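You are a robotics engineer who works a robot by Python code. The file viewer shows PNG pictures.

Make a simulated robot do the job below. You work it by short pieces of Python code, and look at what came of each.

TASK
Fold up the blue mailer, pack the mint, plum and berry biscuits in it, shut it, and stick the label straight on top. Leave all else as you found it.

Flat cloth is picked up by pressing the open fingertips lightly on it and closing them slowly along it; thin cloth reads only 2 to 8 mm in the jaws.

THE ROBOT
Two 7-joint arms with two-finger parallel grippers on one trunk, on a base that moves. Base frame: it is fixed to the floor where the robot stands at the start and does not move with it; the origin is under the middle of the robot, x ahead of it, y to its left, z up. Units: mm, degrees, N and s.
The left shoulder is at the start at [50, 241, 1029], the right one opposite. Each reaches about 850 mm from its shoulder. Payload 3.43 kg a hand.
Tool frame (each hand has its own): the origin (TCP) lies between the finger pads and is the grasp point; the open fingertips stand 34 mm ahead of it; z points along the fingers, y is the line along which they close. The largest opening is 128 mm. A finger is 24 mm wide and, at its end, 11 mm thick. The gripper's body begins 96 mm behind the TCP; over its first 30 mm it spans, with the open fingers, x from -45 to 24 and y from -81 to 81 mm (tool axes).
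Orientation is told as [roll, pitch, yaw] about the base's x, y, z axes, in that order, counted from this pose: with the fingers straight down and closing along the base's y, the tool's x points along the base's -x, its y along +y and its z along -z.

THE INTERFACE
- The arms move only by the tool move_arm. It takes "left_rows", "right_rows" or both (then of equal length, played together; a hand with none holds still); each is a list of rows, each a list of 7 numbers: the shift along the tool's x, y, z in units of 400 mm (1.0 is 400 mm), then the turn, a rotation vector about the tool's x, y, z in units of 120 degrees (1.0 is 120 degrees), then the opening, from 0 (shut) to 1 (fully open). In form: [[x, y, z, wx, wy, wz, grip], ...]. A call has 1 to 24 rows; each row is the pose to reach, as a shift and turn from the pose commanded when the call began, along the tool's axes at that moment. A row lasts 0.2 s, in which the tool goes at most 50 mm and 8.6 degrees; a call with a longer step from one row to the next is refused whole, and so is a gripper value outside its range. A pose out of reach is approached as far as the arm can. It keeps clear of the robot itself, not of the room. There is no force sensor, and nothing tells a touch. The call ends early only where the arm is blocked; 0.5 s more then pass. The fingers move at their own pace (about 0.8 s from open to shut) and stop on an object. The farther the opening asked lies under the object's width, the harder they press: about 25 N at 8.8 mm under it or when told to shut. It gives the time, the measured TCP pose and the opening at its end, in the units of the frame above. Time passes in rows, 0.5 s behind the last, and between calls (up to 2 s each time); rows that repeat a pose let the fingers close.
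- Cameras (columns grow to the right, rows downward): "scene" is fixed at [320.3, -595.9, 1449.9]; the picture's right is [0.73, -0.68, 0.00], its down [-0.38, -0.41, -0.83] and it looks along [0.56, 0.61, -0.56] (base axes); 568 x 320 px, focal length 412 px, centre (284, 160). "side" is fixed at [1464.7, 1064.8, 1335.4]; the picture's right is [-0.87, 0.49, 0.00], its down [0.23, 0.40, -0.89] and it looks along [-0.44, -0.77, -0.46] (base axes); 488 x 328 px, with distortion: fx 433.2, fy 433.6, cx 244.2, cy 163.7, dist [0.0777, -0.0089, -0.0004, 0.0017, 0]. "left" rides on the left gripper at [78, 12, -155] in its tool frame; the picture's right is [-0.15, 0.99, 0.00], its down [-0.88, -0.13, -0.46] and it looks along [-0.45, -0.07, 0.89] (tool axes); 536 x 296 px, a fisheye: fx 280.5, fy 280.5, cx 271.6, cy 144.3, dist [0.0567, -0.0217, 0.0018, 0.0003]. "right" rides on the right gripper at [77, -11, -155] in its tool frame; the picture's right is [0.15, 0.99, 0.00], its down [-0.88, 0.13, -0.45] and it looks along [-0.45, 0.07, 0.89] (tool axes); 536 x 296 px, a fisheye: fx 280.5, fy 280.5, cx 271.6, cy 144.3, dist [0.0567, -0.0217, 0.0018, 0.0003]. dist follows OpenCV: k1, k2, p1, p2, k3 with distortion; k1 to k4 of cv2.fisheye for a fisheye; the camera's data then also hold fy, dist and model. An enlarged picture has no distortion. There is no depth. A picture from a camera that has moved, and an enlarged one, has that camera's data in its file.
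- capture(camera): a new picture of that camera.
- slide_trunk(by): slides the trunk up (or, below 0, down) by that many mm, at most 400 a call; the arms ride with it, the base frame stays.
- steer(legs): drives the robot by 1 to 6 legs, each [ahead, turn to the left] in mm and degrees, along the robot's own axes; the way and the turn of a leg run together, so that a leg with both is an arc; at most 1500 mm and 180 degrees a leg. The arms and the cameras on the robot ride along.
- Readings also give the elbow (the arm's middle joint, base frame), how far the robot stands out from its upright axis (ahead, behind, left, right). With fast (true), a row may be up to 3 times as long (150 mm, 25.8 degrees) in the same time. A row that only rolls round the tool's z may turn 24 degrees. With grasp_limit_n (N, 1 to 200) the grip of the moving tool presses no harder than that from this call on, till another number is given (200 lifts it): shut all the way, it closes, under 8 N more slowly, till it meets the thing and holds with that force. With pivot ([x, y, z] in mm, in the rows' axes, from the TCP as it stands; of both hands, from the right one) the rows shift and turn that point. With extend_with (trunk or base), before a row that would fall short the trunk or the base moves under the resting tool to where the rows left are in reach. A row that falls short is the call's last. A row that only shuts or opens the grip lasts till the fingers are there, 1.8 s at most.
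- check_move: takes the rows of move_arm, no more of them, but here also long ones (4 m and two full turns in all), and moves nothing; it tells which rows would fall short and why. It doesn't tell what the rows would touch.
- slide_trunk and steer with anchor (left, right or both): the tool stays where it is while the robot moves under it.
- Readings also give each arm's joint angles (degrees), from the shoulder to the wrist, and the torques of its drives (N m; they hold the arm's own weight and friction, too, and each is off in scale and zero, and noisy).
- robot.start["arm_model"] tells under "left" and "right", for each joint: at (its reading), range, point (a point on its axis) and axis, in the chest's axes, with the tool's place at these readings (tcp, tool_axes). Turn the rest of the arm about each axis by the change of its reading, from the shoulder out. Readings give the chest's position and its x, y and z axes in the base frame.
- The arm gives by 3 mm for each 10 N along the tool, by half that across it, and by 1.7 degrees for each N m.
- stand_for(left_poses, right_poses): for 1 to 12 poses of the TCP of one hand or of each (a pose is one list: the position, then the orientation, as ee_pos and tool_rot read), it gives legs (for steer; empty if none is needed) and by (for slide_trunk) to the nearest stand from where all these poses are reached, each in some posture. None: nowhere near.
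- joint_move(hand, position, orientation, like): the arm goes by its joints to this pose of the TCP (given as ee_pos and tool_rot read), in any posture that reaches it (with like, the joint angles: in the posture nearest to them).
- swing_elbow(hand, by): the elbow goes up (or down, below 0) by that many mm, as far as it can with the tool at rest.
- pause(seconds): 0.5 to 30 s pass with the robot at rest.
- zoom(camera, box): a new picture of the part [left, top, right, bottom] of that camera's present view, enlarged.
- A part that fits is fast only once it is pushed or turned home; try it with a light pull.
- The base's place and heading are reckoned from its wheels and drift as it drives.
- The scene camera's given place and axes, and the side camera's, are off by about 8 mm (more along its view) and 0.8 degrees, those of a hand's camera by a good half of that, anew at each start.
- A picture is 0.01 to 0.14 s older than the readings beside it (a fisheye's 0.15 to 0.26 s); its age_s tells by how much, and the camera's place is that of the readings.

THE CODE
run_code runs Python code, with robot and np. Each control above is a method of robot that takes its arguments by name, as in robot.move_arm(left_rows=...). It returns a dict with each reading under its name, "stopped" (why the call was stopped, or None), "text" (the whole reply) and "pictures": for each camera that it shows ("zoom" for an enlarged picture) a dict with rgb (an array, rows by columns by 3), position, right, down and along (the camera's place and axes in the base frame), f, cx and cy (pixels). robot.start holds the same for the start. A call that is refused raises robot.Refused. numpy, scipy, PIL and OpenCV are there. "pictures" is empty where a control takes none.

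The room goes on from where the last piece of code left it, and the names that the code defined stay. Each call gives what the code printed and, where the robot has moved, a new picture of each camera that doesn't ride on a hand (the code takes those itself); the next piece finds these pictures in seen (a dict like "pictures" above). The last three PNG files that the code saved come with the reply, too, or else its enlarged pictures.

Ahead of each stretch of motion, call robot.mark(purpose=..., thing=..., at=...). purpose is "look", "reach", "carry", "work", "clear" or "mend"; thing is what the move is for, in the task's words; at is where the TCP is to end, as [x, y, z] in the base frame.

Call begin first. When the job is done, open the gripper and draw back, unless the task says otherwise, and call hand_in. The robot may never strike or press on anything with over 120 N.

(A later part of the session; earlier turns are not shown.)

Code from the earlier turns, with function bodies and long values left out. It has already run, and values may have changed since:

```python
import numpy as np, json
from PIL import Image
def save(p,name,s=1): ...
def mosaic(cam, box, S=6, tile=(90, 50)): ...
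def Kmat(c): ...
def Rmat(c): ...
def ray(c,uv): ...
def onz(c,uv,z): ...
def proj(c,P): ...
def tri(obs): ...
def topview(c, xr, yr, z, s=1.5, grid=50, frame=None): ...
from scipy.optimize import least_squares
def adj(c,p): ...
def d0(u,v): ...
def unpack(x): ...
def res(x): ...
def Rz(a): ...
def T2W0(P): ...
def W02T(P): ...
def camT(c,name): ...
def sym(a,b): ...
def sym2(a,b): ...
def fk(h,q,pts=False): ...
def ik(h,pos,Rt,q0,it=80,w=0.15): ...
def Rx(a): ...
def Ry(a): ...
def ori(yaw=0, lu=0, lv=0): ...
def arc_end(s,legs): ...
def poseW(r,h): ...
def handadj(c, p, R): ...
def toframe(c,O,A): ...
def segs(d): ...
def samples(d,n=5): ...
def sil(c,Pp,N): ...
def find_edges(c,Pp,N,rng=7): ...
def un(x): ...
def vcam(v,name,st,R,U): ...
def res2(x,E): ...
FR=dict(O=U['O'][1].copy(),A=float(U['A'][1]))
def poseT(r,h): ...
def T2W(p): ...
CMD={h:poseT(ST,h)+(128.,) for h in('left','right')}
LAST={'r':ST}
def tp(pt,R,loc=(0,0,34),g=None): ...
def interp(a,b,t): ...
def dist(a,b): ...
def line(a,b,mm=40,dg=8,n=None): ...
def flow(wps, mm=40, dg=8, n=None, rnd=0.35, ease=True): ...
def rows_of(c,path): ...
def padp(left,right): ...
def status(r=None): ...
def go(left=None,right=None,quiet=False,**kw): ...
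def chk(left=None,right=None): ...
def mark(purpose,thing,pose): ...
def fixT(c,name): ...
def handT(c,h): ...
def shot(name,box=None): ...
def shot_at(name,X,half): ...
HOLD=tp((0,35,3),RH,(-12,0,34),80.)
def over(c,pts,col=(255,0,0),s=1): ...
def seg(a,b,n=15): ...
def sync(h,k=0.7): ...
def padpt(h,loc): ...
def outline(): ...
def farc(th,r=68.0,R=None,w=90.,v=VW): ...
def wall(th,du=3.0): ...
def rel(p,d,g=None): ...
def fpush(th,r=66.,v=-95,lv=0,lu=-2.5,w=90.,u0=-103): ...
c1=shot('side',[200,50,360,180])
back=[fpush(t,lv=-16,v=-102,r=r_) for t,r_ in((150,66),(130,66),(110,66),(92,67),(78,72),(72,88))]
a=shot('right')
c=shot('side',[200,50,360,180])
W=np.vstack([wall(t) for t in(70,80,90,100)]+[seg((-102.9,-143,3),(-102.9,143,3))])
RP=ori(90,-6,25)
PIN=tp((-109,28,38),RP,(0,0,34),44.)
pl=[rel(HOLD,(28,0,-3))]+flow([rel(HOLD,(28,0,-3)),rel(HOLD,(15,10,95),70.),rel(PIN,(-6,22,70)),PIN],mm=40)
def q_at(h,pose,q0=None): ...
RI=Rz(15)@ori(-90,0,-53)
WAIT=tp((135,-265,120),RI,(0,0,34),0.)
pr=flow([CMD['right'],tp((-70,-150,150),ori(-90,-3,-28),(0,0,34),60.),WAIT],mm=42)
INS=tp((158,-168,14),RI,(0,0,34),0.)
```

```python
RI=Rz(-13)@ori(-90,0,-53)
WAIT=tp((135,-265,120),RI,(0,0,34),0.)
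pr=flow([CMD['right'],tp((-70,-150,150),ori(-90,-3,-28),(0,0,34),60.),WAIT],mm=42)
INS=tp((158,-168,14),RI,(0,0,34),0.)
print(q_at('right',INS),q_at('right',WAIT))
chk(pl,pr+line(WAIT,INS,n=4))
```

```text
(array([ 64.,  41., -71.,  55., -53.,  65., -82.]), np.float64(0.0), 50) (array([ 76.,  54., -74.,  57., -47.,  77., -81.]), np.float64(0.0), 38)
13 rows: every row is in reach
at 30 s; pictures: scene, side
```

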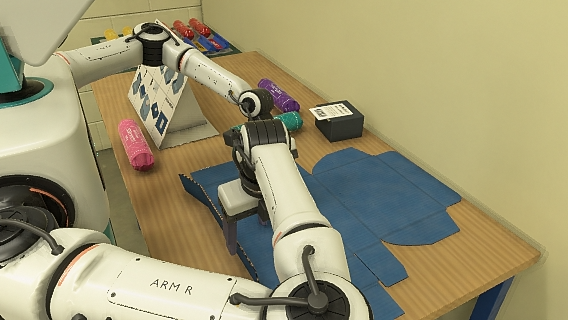

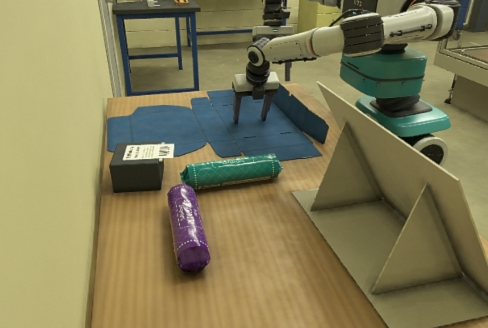

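```python
def tips(p): return [(p[0]+p[1]@[x,s*(p[2]/2+5),34]).round(0).tolist() for s in(-1,1) for x in(-12,)]
pl=[rel(HOLD,(28,0,-3))]+flow([rel(HOLD,(28,0,-3)),rel(HOLD,(10,12,100),64.),rel(PIN,(-8,26,72)),PIN],mm=36)
for p in pl: print(tips(p))
mark('reach','blue mailer, front wall',PIN)
if go(pl,pr):
    go([rel(PIN,(0,0,0),0.)],None)
    c=shot('side',[180,50,360,180]);save(c,'s.png',2)
```

```text
[[73.0, 35.0, 0.0], [-17.0, 35.0, -0.0]]
[[68.0, 37.0, 21.0], [-19.0, 37.0, 21.0]]
[[59.0, 42.0, 56.0], [-22.0, 42.0, 56.0]]
[[44.0, 46.0, 89.0], [-31.0, 46.0, 89.0]]
[[10.0, 52.0, 104.0], [-59.0, 52.0, 102.0]]
[[-27.0, 57.0, 106.0], [-90.0, 57.0, 102.0]]
[[-64.0, 61.0, 105.0], [-122.0, 61.0, 100.0]]
[[-87.0, 56.0, 83.0], [-141.0, 56.0, 77.0]]
[[-83.0, 44.0, 49.0], [-137.0, 44.0, 44.0]]
[[-82.0, 39.0, 36.0], [-135.0, 39.0, 30.0]]
left tcp [-112.2   43.2   69.2] dev [-0.   0.8  0.6] rot [-0.   0.1 -0. ] w 44.2 q [102, 38, -113, 130, -99, 47, 2] tq [9.13, 2.72, 3.98, 1.3, -0.01, -0.15, -0.1]
right tcp [ 130.  -290.2  140.8] dev [1.1 1.2 0.4] rot [-0.1 -0.1  0.1] w 0.0 q [77, 54, -75, 58, -47, 77, -81] tq [13.68, 2.17, 6.85, 1.13, 0.97, -0.11, 0.08]
chest [-455.9   10.8  328.7] t 33.4
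left tcp [-111.9   43.4   69.6] dev [0.4 1.  1. ] rot [-0.  0.  0.] w 2.9 q [103, 38, -113, 130, -100, 47, 3] tq [8.58, 1.96, 3.84, 1.68, 0.03, -0.23, -0.07]
right tcp [ 130.  -290.1  140.6] dev [1.1 1.3 0.2] rot [-0.1 -0.1  0.1] w 0.0 q [77, 54, -75, 58, -47, 77, -81] tq [13.23, 1.28, 6.9, 0.96, 1.0, -0.2, 0.04]
chest [-455.8   10.8  328.7] t 34.6
at 35 s; pictures: scene, side, s.png
```

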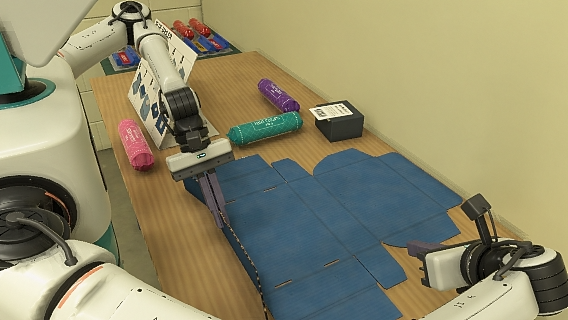

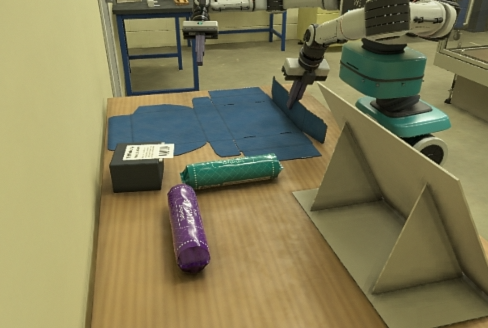

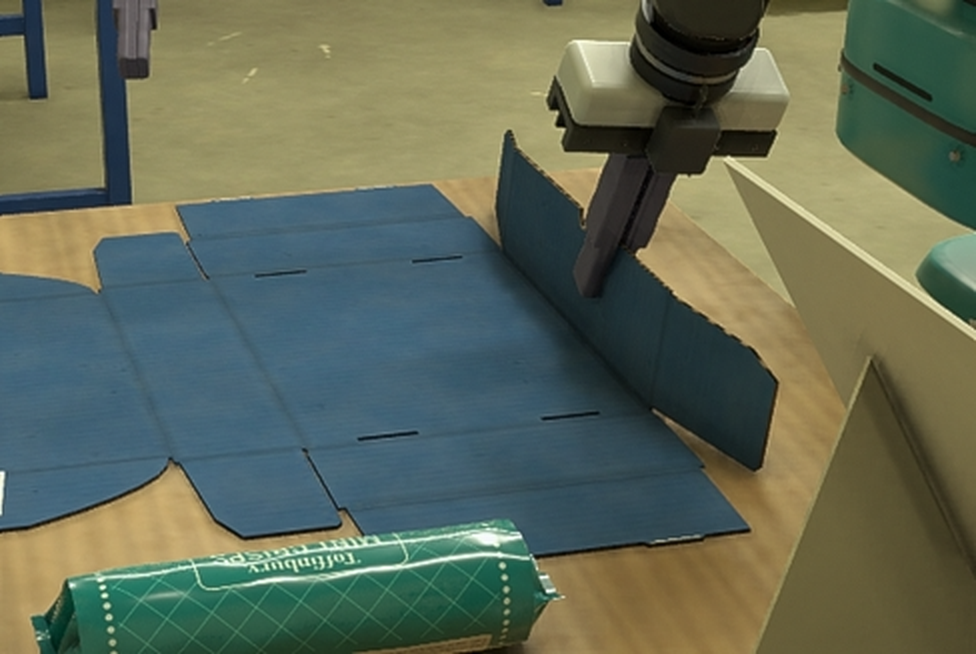

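```python
def rotp(p,R,c,d=(0,0,0)): return (R@(p[0]-np.array(c,float))+c+np.array(d,float),R@p[1],p[2])
PINC=rel(PIN,(0,0,0),0.)
SH=np.array([-35,-40,0.])
UP=rotp(PINC,Rx(-8.5),(0,250,0),SH+[0,0,2])
mark('carry','blue mailer',UP)
go(flow([PINC,rotp(PINC,Rx(-4),(0,250,0),SH*0.25+[0,0,2]),UP],mm=14,dg=3),None)
c=shot('side',[110,50,360,180]);save(c,'s.png',2)
d=shot('scene',[250,150,500,320]);save(d,'c.png',2)
a=shot('right');save(a,'h.png',2)
```

```text
left tcp [-148.2   14.8  100.1] dev [-0.9  0.  -0.4] rot [-0.1  0.2 -0.2] w 2.8 q [102, 40, -110, 137, -105, 42, 12] tq [8.47, 1.81, 4.7, 1.22, -0.02, -0.53, -0.19]
right tcp [ 129.9 -290.   140.6] dev [1.  1.4 0.2] rot [-0.1 -0.1  0.1] w 0.0 q [77, 54, -75, 58, -47, 77, -81] tq [13.52, 1.56, 6.84, 1.02, 1.0, -0.2, 0.05]
chest [-456.1   12.9  329.1] t 36.2
at 36 s; pictures: scene, side, s.png, c.png, h.png
```

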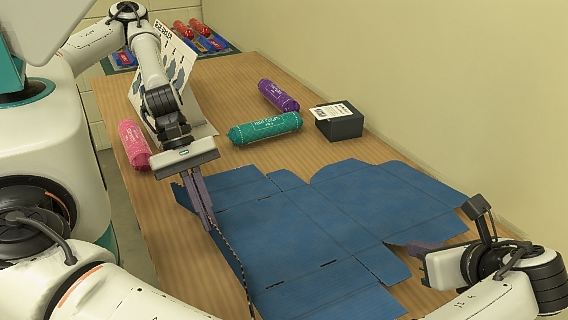

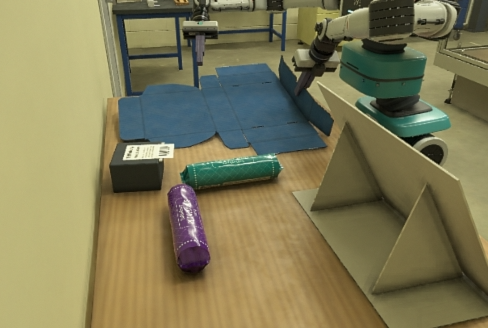

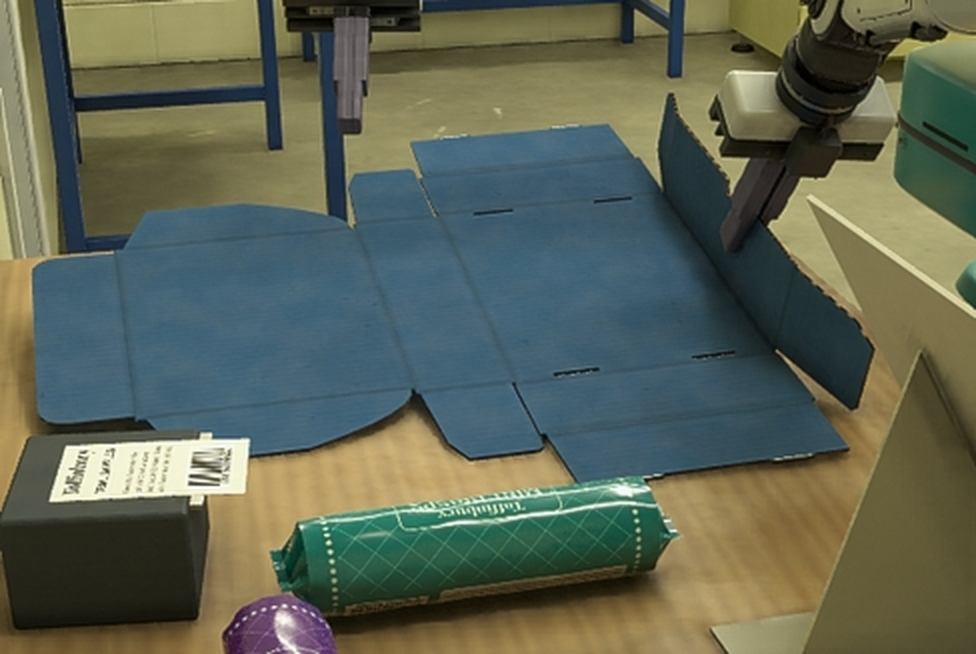

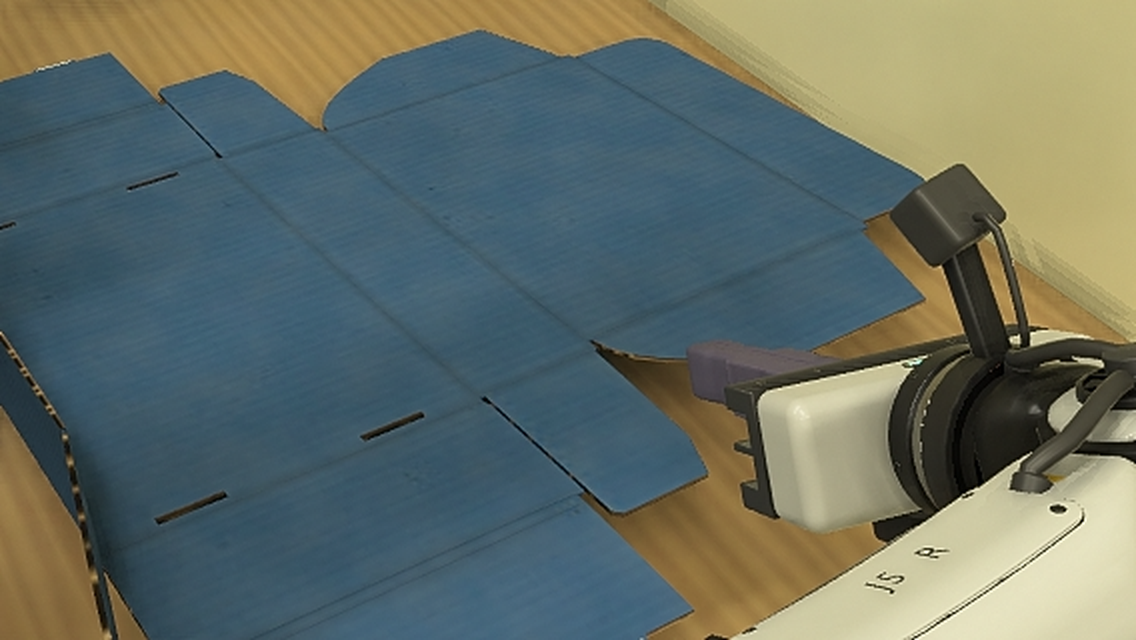

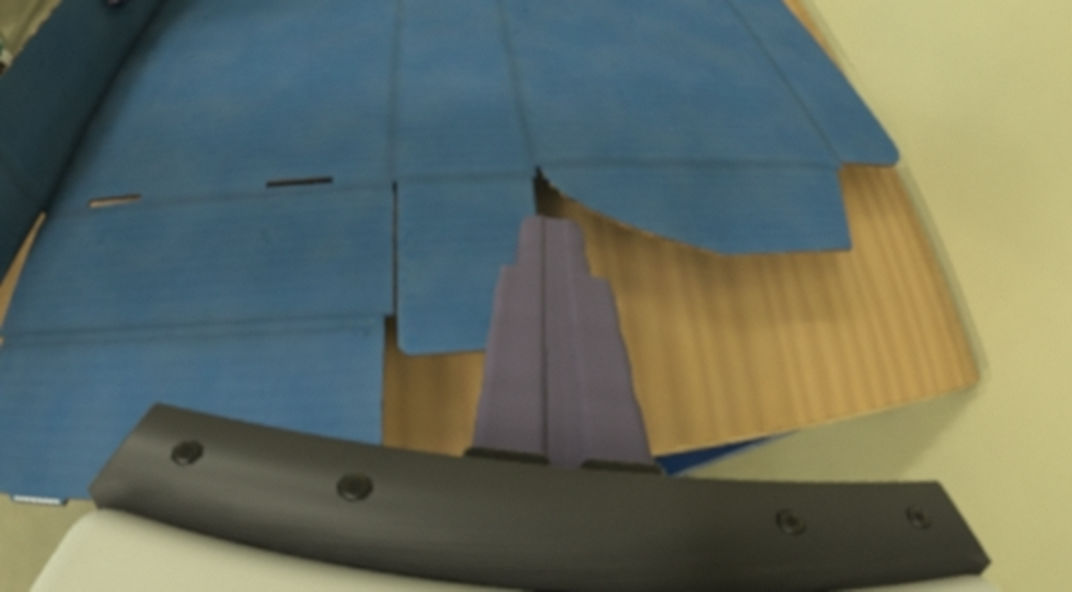

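```python
for k,o in {'notch':[(d,(594/2,342/2)),(a,(539/2,170/2)),(c,(355/2,226/2))],'BR':[(d,(485/2,398/2)),(a,(395/2,184/2)),(c,(436/2,216/2))],'flap corner':[(d,(924/2,299/2)),(a,(851/2,248/2)),(c,(147/2,213/2))],'flap bend':[(a,(722/2,253/2)),(c,(246/2,204/2))],'ear tip':[(d,(707/2,474/2)),(c,(354/2,175/2))],'lidL':[(d,(324/2,129/2)),(c,(413/2,389/2))]}.items():
    X,e=tri(o);print(k,X.round(1),e)
```

```text
notch [ 150.7 -179.3   54.4] [1.3, 1.2, 1.1]
BR [  75.2 -184.9   55.6] [0.8, 0.6, 0.3]
flap corner [ 326.5 -241.4   60.3] [1.4, 2.6, 1.1]
flap bend [ 237.9 -241.    61.8] [1.2, 1.2]
ear tip [ 132.4 -282.5   69. ] [0.6, 0.6]
lidL [152.2  96.4  13.3] [0.2, 0.2]
at 36 s; pictures: none, as the robot has not moved
```

```python
INS=tp((180,-168,14),RI,(0,0,34),0.)
pr=flow([WAIT,tp((168,-246,72),RI,(0,0,34),0.),tp((174,-224,24),RI,(0,0,34),0.),INS],mm=30)
mark('reach','blue mailer, back wall',INS)
if go(None,pr):
    DN=rel(PINC,SH+[0,0,0.5])
    mark('carry','blue mailer',DN)
    go(flow([UP,DN],mm=14,dg=3),None)
c=shot('side',[110,50,360,180]);save(c,'s.png',2)
d=shot('scene',[250,150,500,320]);save(d,'c.png',2)
a=shot('right');save(a,'h.png',2)
```

```text
left tcp [-147.7   15.6  100. ] dev [-0.5  0.8 -0.5] rot [-0.3  0.4  0.4] w 2.8 q [102, 40, -110, 137, -106, 42, 12] tq [8.58, 1.77, 4.76, 0.96, -0.43, -0.7, -0.53]
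right tcp [ 173.8 -196.8   35.1] dev [-0.1 -2.3  0.7] rot [-0.1 -0.   0. ] w 0.0 q [70, 37, -79, 45, -46, 66, -87] tq [15.18, -0.48, 6.09, 2.16, 1.29, 0.12, 0.08]
chest [-456.2   11.1  327.9] t 38.0
left tcp [-147.3    4.1   70.7] dev [-0.   1.7  1.6] rot [-0.4 -0.6  0.7] w 2.9 q [101, 30, -111, 133, -109, 50, 19] tq [8.35, 1.55, 3.63, 2.56, 0.07, -0.62, -0.7]
right tcp [ 173.7 -195.3   34.4] dev [-0.2 -0.8 -0. ] rot [-0.  -0.2 -0. ] w 0.0 q [70, 37, -78, 45, -46, 66, -87] tq [16.02, 1.25, 6.78, 1.84, 1.35, -0.36, 0.04]
chest [-456.2   10.9  328. ] t 39.0
at 39 s; pictures: scene, side, s.png, c.png, h.png
```

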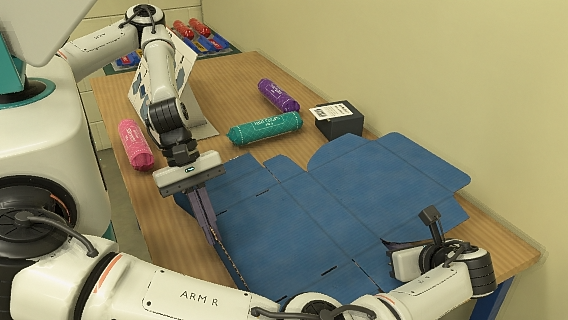

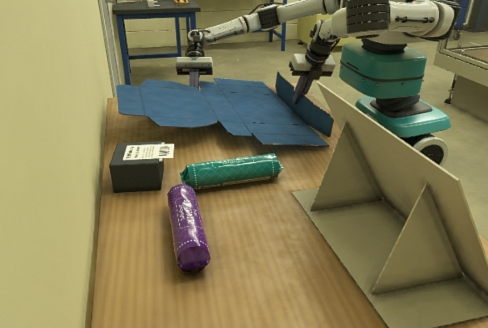

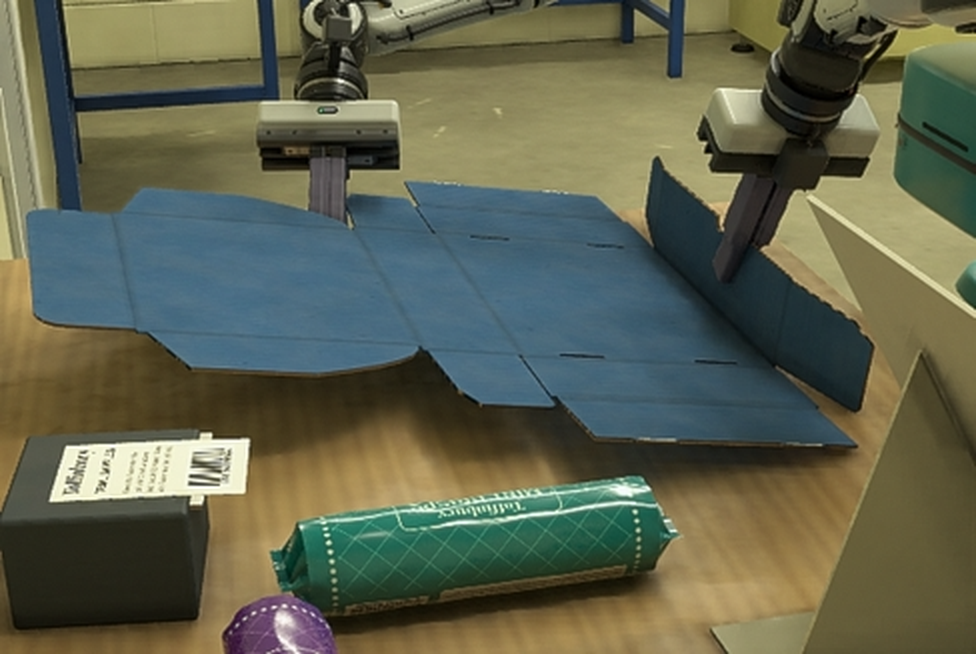

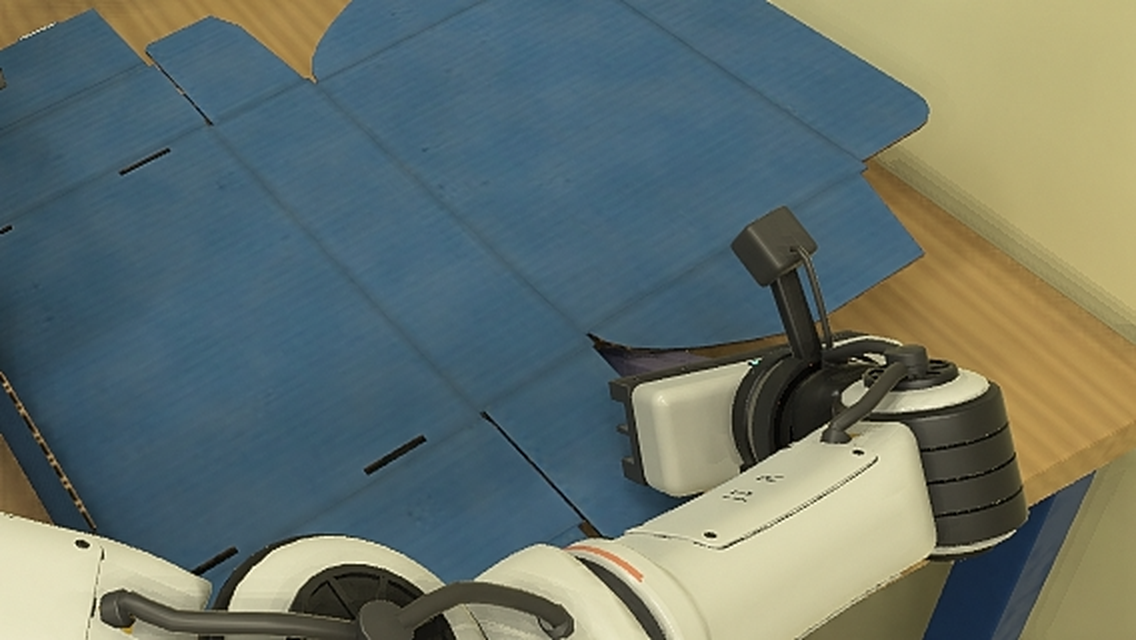

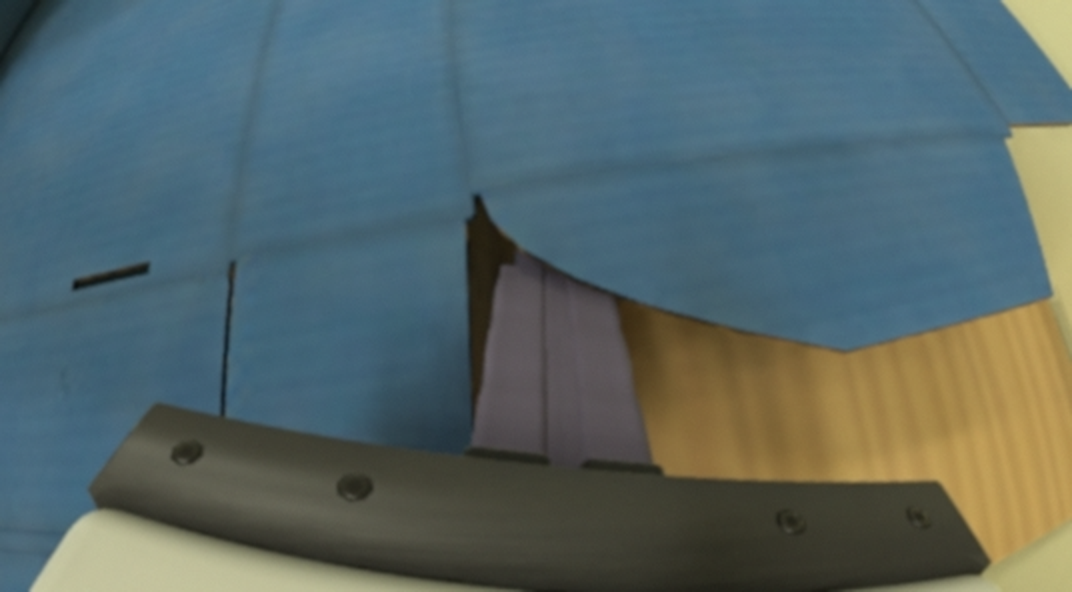

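```python
BX=np.array([-32,-42,0.])
RH=ori(0,-15,0)
HOLD=tp(BX+(-20,55,3),RH,(12,0,34),110.)
O1=rel(DN,(0,0,0),30.)
pl=[O1]+flow([O1,rel(O1,(-6,25,80),44.),tp(BX+(-50,60,125),ori(45,-12,12),(0,0,34),80.),rel(HOLD,(-8,0,70)),rel(HOLD,(0,0,12))],mm=36)+line(rel(HOLD,(0,0,12)),rel(HOLD,(0,0,-18)),n=3)
for p in pl: print(tips(p))
chk(pl,None)
```

```text
[[-124.0, -1.0, 36.0], [-163.0, -1.0, 31.0]]
[[-123.0, 5.0, 56.0], [-167.0, 5.0, 52.0]]
[[-123.0, 16.0, 91.0], [-172.0, 16.0, 85.0]]
[[-110.0, 21.0, 115.0], [-168.0, 26.0, 106.0]]
[[-96.0, 18.0, 122.0], [-158.0, 33.0, 110.0]]
[[-82.0, 14.0, 126.0], [-147.0, 38.0, 110.0]]
[[-70.0, 9.0, 130.0], [-135.0, 44.0, 110.0]]
[[-58.0, 3.0, 133.0], [-122.0, 50.0, 110.0]]
[[-49.0, -3.0, 133.0], [-110.0, 55.0, 108.0]]
[[-42.0, -11.0, 129.0], [-98.0, 60.0, 105.0]]
[[-38.0, -19.0, 123.0], [-87.0, 64.0, 100.0]]
[[-37.0, -26.0, 113.0], [-76.0, 68.0, 94.0]]
[[-36.0, -34.0, 103.0], [-65.0, 70.0, 89.0]]
[[-36.0, -40.0, 91.0], [-52.0, 72.0, 83.0]]
[[-35.0, -46.0, 71.0], [-38.0, 73.0, 70.0]]
[[-31.0, -47.0, 35.0], [-31.0, 73.0, 35.0]]
[[-29.0, -47.0, 21.0], [-29.0, 73.0, 21.0]]
[[-29.0, -47.0, 11.0], [-29.0, 73.0, 11.0]]
[[-29.0, -47.0, 1.0], [-29.0, 73.0, 1.0]]
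[[-29.0, -47.0, -9.0], [-29.0, 73.0, -9.0]]
20 rows: every row is in reach
at 39 s; pictures: scene, side
```

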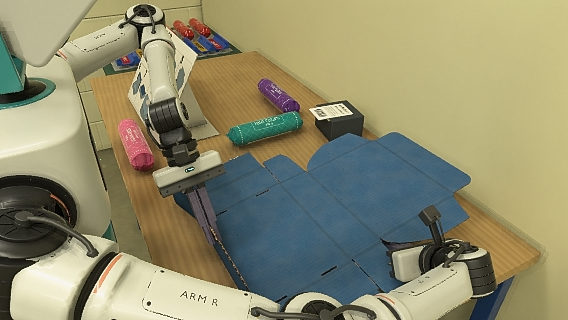

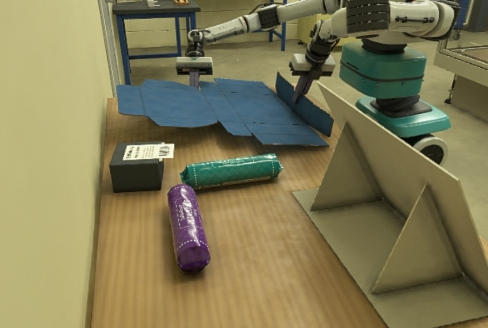

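```python
pl=[O1]+flow([O1,rel(O1,(-8,32,100),44.),tp(BX+(-50,60,140),ori(45,-12,12),(0,0,34),80.),rel(HOLD,(-8,0,80)),rel(HOLD,(0,0,25))],mm=36)+line(rel(HOLD,(0,0,25)),rel(HOLD,(0,0,-18)),n=4)
mark('reach','blue mailer, floor',HOLD)
go(pl,None)
c=shot('side',[110,20,360,180]);save(c,'s.png',2)
d=shot('scene',[180,100,500,320]);save(d,'c.png',2)
a=shot('right');b=shot('left');Image.fromarray(np.vstack([over(a,None,s=2),over(b,None,s=2)])).save('h.png')
```

```text
left tcp [-47.3  14.2  38.4] dev [ 1.9  1.2 17.5] rot [ 0.  -0.9  0.2] w 112.2 q [104, 9, -115, 110, -101, 67, -77] tq [0.77, 0.4, -2.76, 2.74, 1.34, -1.57, -0.16]
right tcp [ 170.8 -195.5   33.3] dev [-3.1 -1.1 -1.1] rot [-0.3 -0.1  0.1] w 0.0 q [70, 37, -79, 46, -47, 66, -87] tq [20.26, 1.07, 9.08, 1.58, 2.41, -0.73, 0.12]
chest [-457.3   10.2  326.6] t 44.9
at 45 s; pictures: scene, side, s.png, c.png, h.png
```

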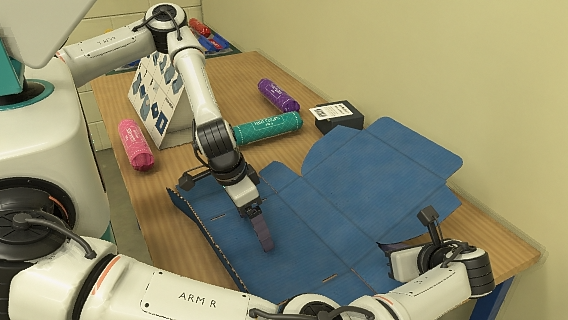

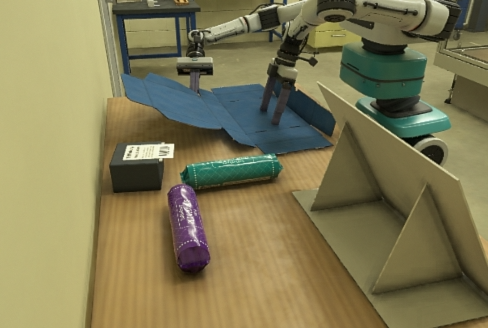

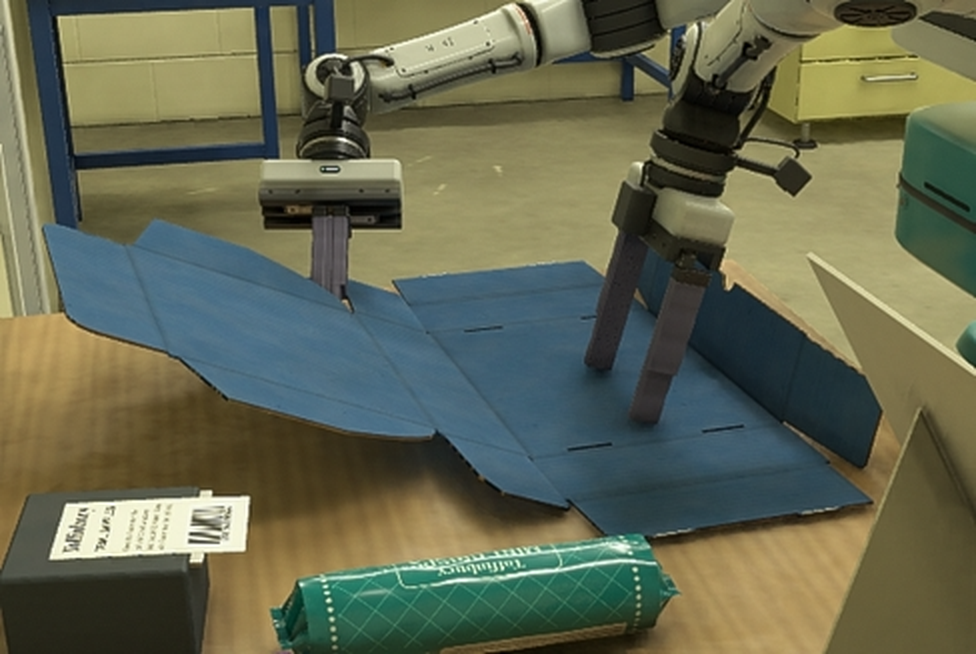

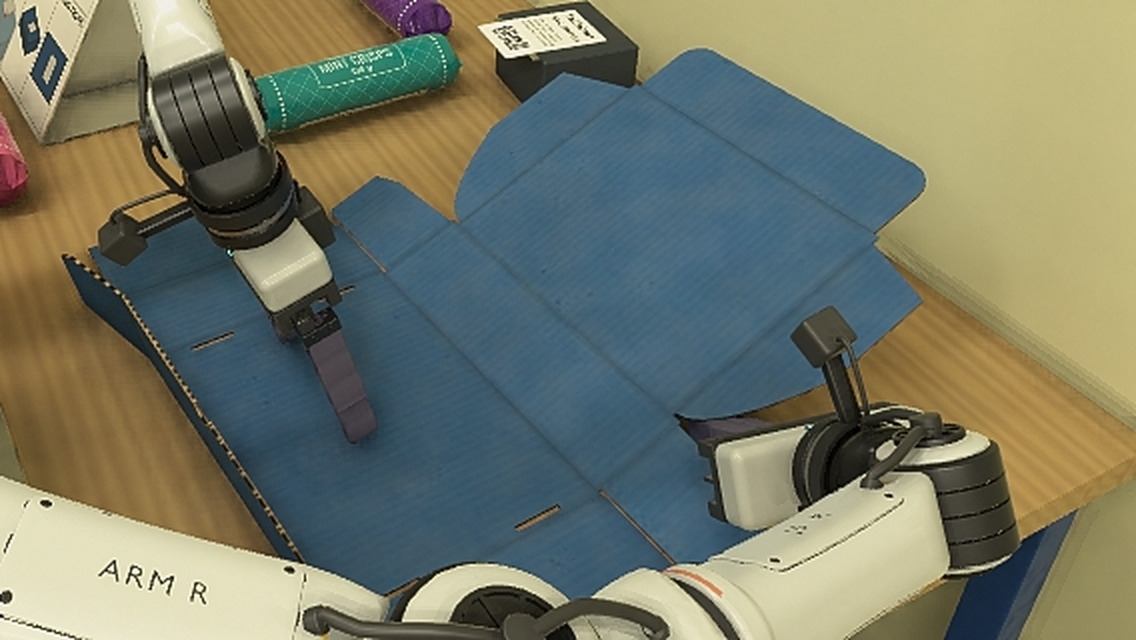

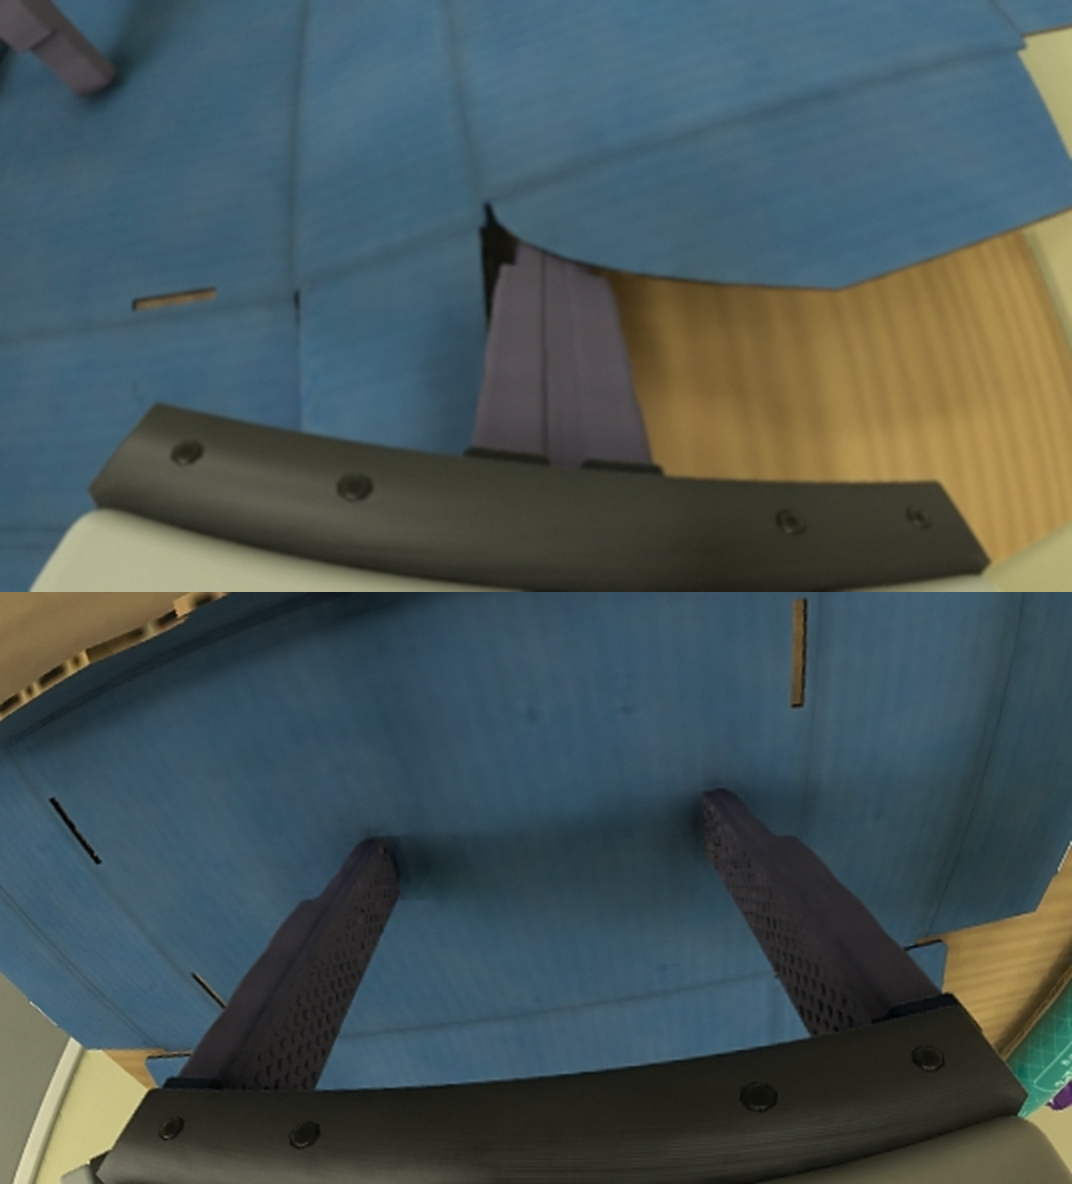

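```python
def fitbox(obs,z=3):
    A_=np.array([onz(c,uv,z)[:2] for c,uv,_ in obs]);B_=np.array([p for _,_,p in obs],float)
    f=lambda x:(B_@Rz(x[2])[:2,:2].T+x[:2]-A_).ravel()
    s=least_squares(f,[0,0,0]);print('box',s.x.round(2),'res',s.fun.round(1));return s.x
h2=lambda u,v:(u/2,v/2)
bx=fitbox([(d,h2(516,529),(38.2,-140.2)),(d,h2(559,507),(74.7,-140.2)),(d,h2(193,349),(-74.7,140.2)),(d,h2(232,334),(-38.2,140.2)),(b,h2(798,115),(-38.2,140.2)),(b,h2(52,207),(-74.7,-140.2)),(b,h2(99,269),(-38.2,-140.2)),(a,h2(133,305),(38.2,-140.2)),(a,h2(215,293),(74.7,-140.2))])
BOX=bx.copy()
def B2T(p): return Rz(BOX[2])@np.array(p,float)+[BOX[0],BOX[1],0]
def T2B(p): return (np.array(p,float)-[BOX[0],BOX[1],0])@Rz(BOX[2])
def bp(pt,R,loc=(0,0,34),g=None): return tp(B2T(pt),Rz(BOX[2])@R,loc,g)
print(T2B(padpt('right',(0,0,34))),T2B(padpt('left',(12,0,34))))
print(T2B(tri([(d,h2(676,414)),(a,h2(488,205)),(c,h2(352,312))])[0]),T2B(tri([(d,h2(877,239)),(c,h2(128,245))])[0]))
```

```text
box [-32.41 -36.44   3.81] res [-1.  -0.2 -0.8  0.2 -1.8  0.5  0.6  0.6  1.5 -0.2  0.9 -0.6  2.8 -1.2
 -1.5  0.4 -0.7  0.5]
[ 200.02522289 -146.33375548   12.73577803] [-13.69852701  51.65397026   2.45238606]
[ 179.06884671 -138.2444613    34.19983314] [ 367.54129286 -135.73818215  114.18654206]
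at 45 s; pictures: none, as the robot has not moved
```

```python
def bpush(th):
    t=np.radians(th);k=[25,40,55,70,90,110,150]
    r=np.interp(th,k,[90,84,76,68,62,60,60]);n=np.interp(th,k,[29.6,26,22,18,13.5,15,15.5]);v=np.interp(th,k,[-146,-136,-126,-122,-122,-122,-122])
    R=Rz(np.interp(th,[25,85],[-16.8,0]))@ori(-90,0,-53)
    return bp((105.9+r*np.cos(t)+n*np.sin(t),v,1.5+r*np.sin(t)-n*np.cos(t)),R,(0,0,34),0.)
pr=[bpush(t) for t in(30,38,47,57,68,79,90,100,108)]
chk(None,pr+[bpush(t) for t in(120,135,150)])
mark('work','blue mailer, back wall',bpush(150))
go(None,pr)
c=shot('side',[110,0,360,180]);save(c,'s.png',2)
a=shot('right');save(a,'h.png',2)
```

```text
12 rows: every row is in reach
STOPPED stopped in row 9 (left hand): the arm was blocked; the commanded pose is now the measured one
time: 47.3
left_ee_pos: [746.3, -53.9, 841.3]
left_tool_rot: [-0.2, -15.4, -14.0]
left_gripper_width: 109.5
left_joint angles: [104.2, 10.0, -115.2, 109.7, -100.3, 66.7, -76.9]
left_joint torques: [8.0, 2.96, 3.55, -0.11, -0.3, -0.12, -0.06]
left_elbow: [760.2, 223.8, 1197.1]
right_ee_pos: [830.1, -288.9, 885.8]
right_tool_rot: [2.4, 52.2, -100.7]
right_gripper_width: 0.0
right_joint angles: [73.0, 47.7, -79.2, 65.6, -47.0, 73.4, -87.2]
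right_joint torques: [15.21, -0.35, 8.31, 2.09, 2.22, 0.3, 0.11]
right_elbow: [488.7, -462.1, 1067.4]
right joints allow a turn about the tool's z of: [280.0, -90.0]
trunk travel left (down, up): [-300.0, 101.0]
robot x, y, heading: [351.3, 47.6, -15.1]
stands out: [619.0, 280.0, 340.0, 521.0]
chest position: [349.9, 46.9, 1128.1]
chest axes: [[0.9657, -0.2596, 0.0], [0.2596, 0.9657, 0.0001], [0.0, -0.0001, 1.0]]
stopped in row 9 (left hand): the arm was blocked; the commanded pose is now the measured one
left tcp [-47.1  15.6  41.2] dev [ 2.1  2.6 20.3] rot [-0.2 -0.4  0.9] w 109.5 q [104, 10, -115, 110, -100, 67, -77] tq [8.0, 2.96, 3.55, -0.11, -0.3, -0.12, -0.06]
right tcp [  94.4 -189.9   85.7] dev [0. 0. 0.] rot [0. 0. 0.] w 0.0 q [73, 48, -79, 66, -47, 73, -87] tq [15.21, -0.35, 8.31, 2.09, 2.22, 0.3, 0.11]
chest [-456.1   10.9  328. ] t 47.3
at 47 s; pictures: scene, side, s.png, h.png
```

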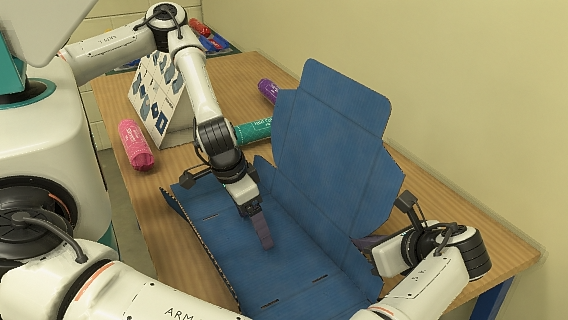

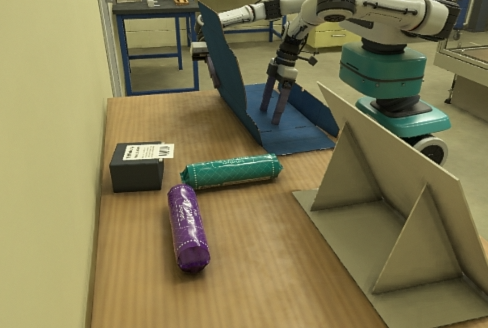

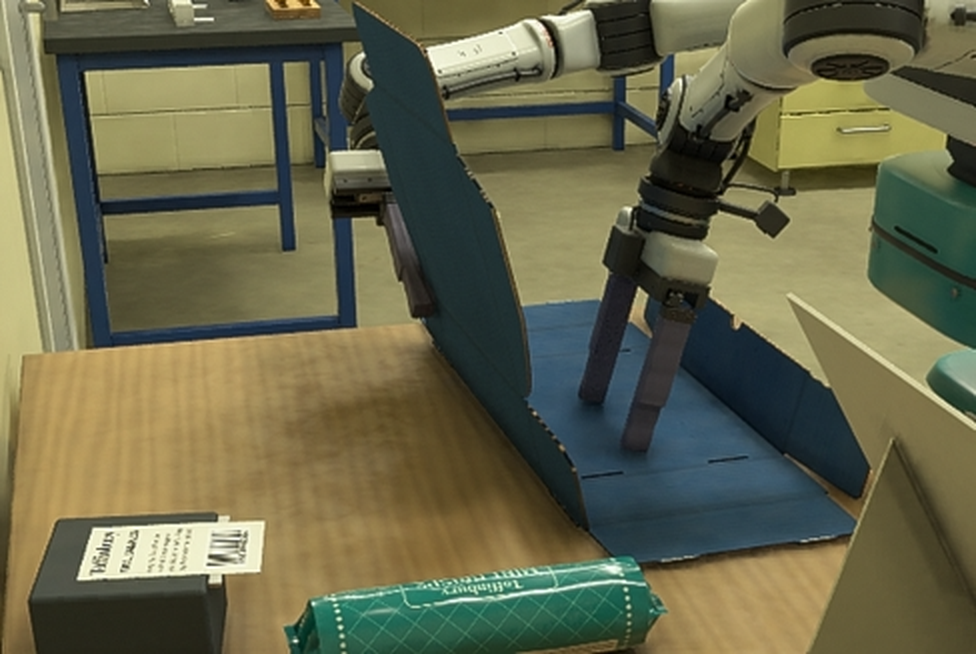

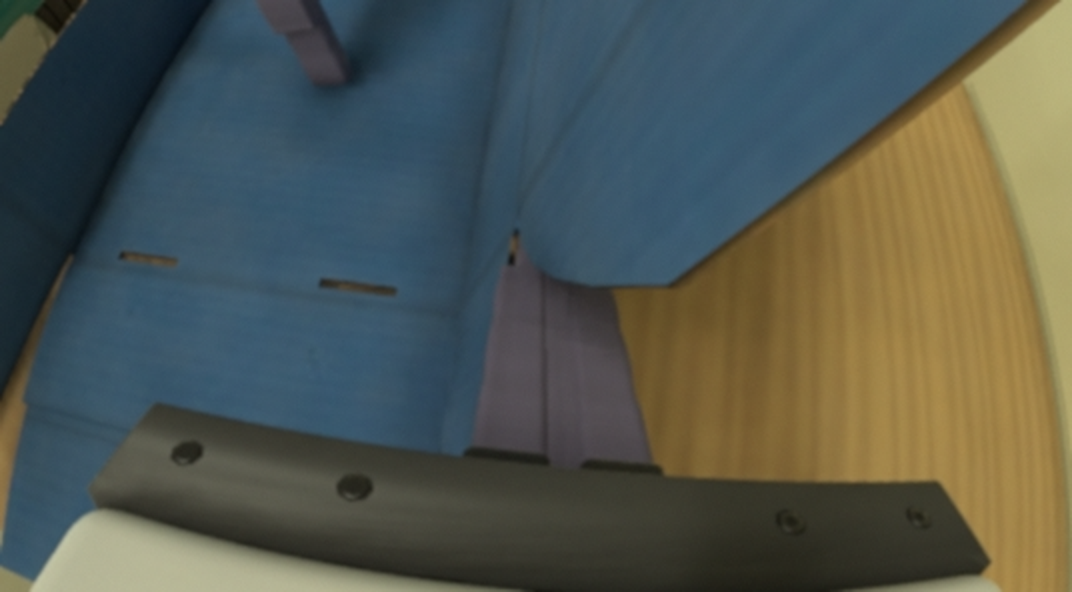

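```python
CMD['left']=poseT(LAST['r'],'left')+(110.,)
b=shot('left');d=shot('scene',[150,130,430,320])
save(b,'h.png',2);save(d,'c.png',2)
print(padpt('left',(12,55,34)),padpt('left',(12,-55,34)))
```

```text
[-50.50838332  70.41705749   5.0882911 ] [-48.83940039 -39.56965743   5.45847641]
at 47 s; pictures: h.png, c.png
```

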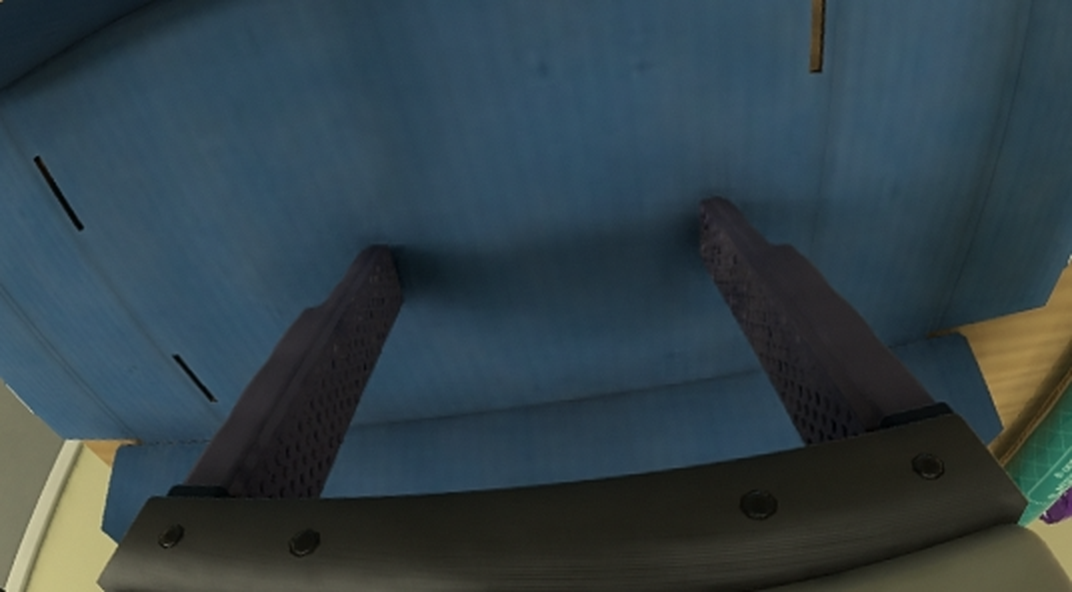

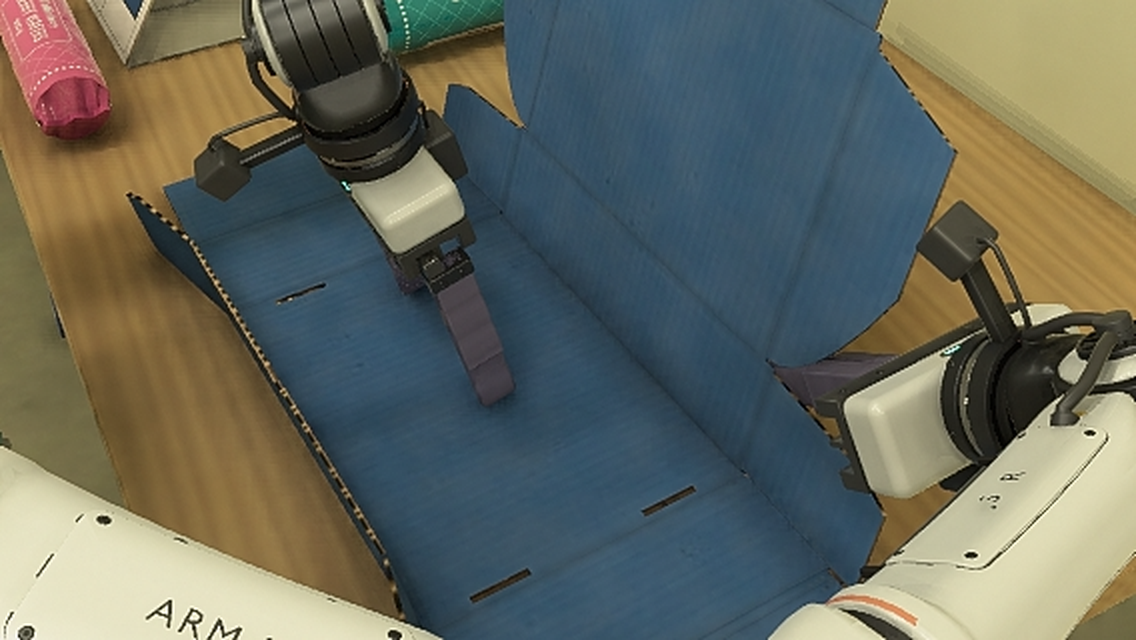

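```python
T3={'RR rear':([(d,h2(694,488)),(b,h2(215,401)),(a,h2(396,292))],(74.7,-140.2)),'RR front':([(d,h2(642,514)),(b,h2(175,356)),(a,h2(320,283))],(38.2,-140.2)),'RF rear':([(d,h2(529,572)),(b,h2(81,229)),(a,h2(177,262))],(-38.2,-140.2)),'RF front':([(d,h2(472,601)),(b,h2(36,157)),(a,h2(119,256))],(-74.7,-140.2)),'LF rear':([(d,h2(325,285)),(b,h2(816,71))],(-38.2,140.2))}
def fit3(T3):
    A_=[];B_=[]
    for k,(o,p) in T3.items():
        X,e=tri(o);print(k,X.round(1),e);A_.append(X[:2]);B_.append(p)
    A_=np.array(A_);B_=np.array(B_,float)
    s=least_squares(lambda x:(B_@Rz(x[2])[:2,:2].T+x[:2]-A_).ravel(),[0,0,0]);print('box',s.x.round(2),s.fun.round(1));return s.x
BOX=fit3(T3)
print('notch',T2B(tri([(d,h2(768,360)),(a,h2(517,232))])[0]),'tip',T2B(padpt('right',(0,0,34))),'holder',T2B(padpt('left',(12,0,34))))
```

```text
RR rear [  31.1 -166.9    6.4] [1.4, 0.9, 1.1]
RR front [  -5.1 -169.     6.2] [1.0, 0.6, 1.1]
RF rear [ -81.6 -172.8    5.2] [1.6, 1.2, 1.0]
RF front [-117.6 -175.1    4.7] [2.0, 1.6, 1.8]
LF rear [-94.1 110.    1. ] [0.6, 0.6]
box [-49.62 -30.37   2.6 ] [ 0.2 -0.1 -0.   0.3  0.1  0.6 -0.3  1.3 -0.1 -2.1]
notch [ 120.85946854 -144.50981114   87.50409072] tip [ 137.25984725 -139.03771869   64.91854059] holder [ 2.02592215 45.74405132  5.27338376]
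at 47 s; pictures: none, as the robot has not moved
```

```python
HP=(np.array([CMD['left'][0][0],CMD['left'][0][1],38.4-13.5]),CMD['left'][1],110.)
mark('mend','blue mailer, floor',HP)
go(line(CMD['left'],HP,n=2),None)
def bpush(th,v=-122):
    t=np.radians(th);k=[70,90,110,150]
    r=np.interp(th,k,[68,63,60,60]);n=np.interp(th,k,[18,13.5,15,15.5])
    return bp((105.9+r*np.cos(t)+n*np.sin(t),v,1.5+r*np.sin(t)-n*np.cos(t)),ori(-90,0,-53),(0,0,34),0.)
pr=[bpush(t,v) for t,v in((80,-133),(86,-127),(95,-123),(106,-122),(117,-122))]
print([np.round(dist(a_,b_),1) for a_,b_ in zip([CMD['right']]+pr,pr)])
mark('work','blue mailer, back wall',bpush(150))
go(None,pr)
c=shot('side',[110,0,360,180]);save(c,'s.png',2)
a=shot('right');save(a,'h.png',2)
```

```text
left tcp [-46.2  16.7  38.5] dev [ 1.   1.1 13.6] rot [ 0.2 -0.9 -0. ] w 113.4 q [104, 10, -116, 110, -102, 67, -76] tq [1.17, 0.86, -2.62, 1.46, 0.89, -1.38, -0.06]
right tcp [  92.3 -192.1   84. ] dev [-2.1 -2.2 -1.7] rot [-0.   0.2  0.1] w 0.0 q [73, 48, -79, 65, -47, 74, -87] tq [17.29, -1.0, 10.08, 2.92, 3.06, 0.07, 0.09]
chest [-457.4   11.   329. ] t 48.6
[array([7.2, 1.7]), array([10.1,  0. ]), array([11.2,  0. ]), array([11.1,  0. ]), array([11.4,  0. ])]
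left tcp [-46.   17.   40.3] dev [ 1.2  1.4 15.4] rot [-0.1 -0.8 -0.1] w 112.3 q [104, 10, -116, 110, -102, 67, -76] tq [0.49, -0.67, -1.62, -0.11, 0.32, -1.95, -0.19]
right tcp [  51.9 -187.2   83.8] dev [  2.8 -12.1   1.6] rot [-0.8 -1.5 -1. ] w 0.0 q [71, 55, -79, 80, -48, 68, -83] tq [10.27, -10.06, 7.42, 10.45, 5.71, 2.54, 0.38]
chest [-457.2   10.4  330.2] t 50.1
at 50 s; pictures: scene, side, s.png, h.png
```

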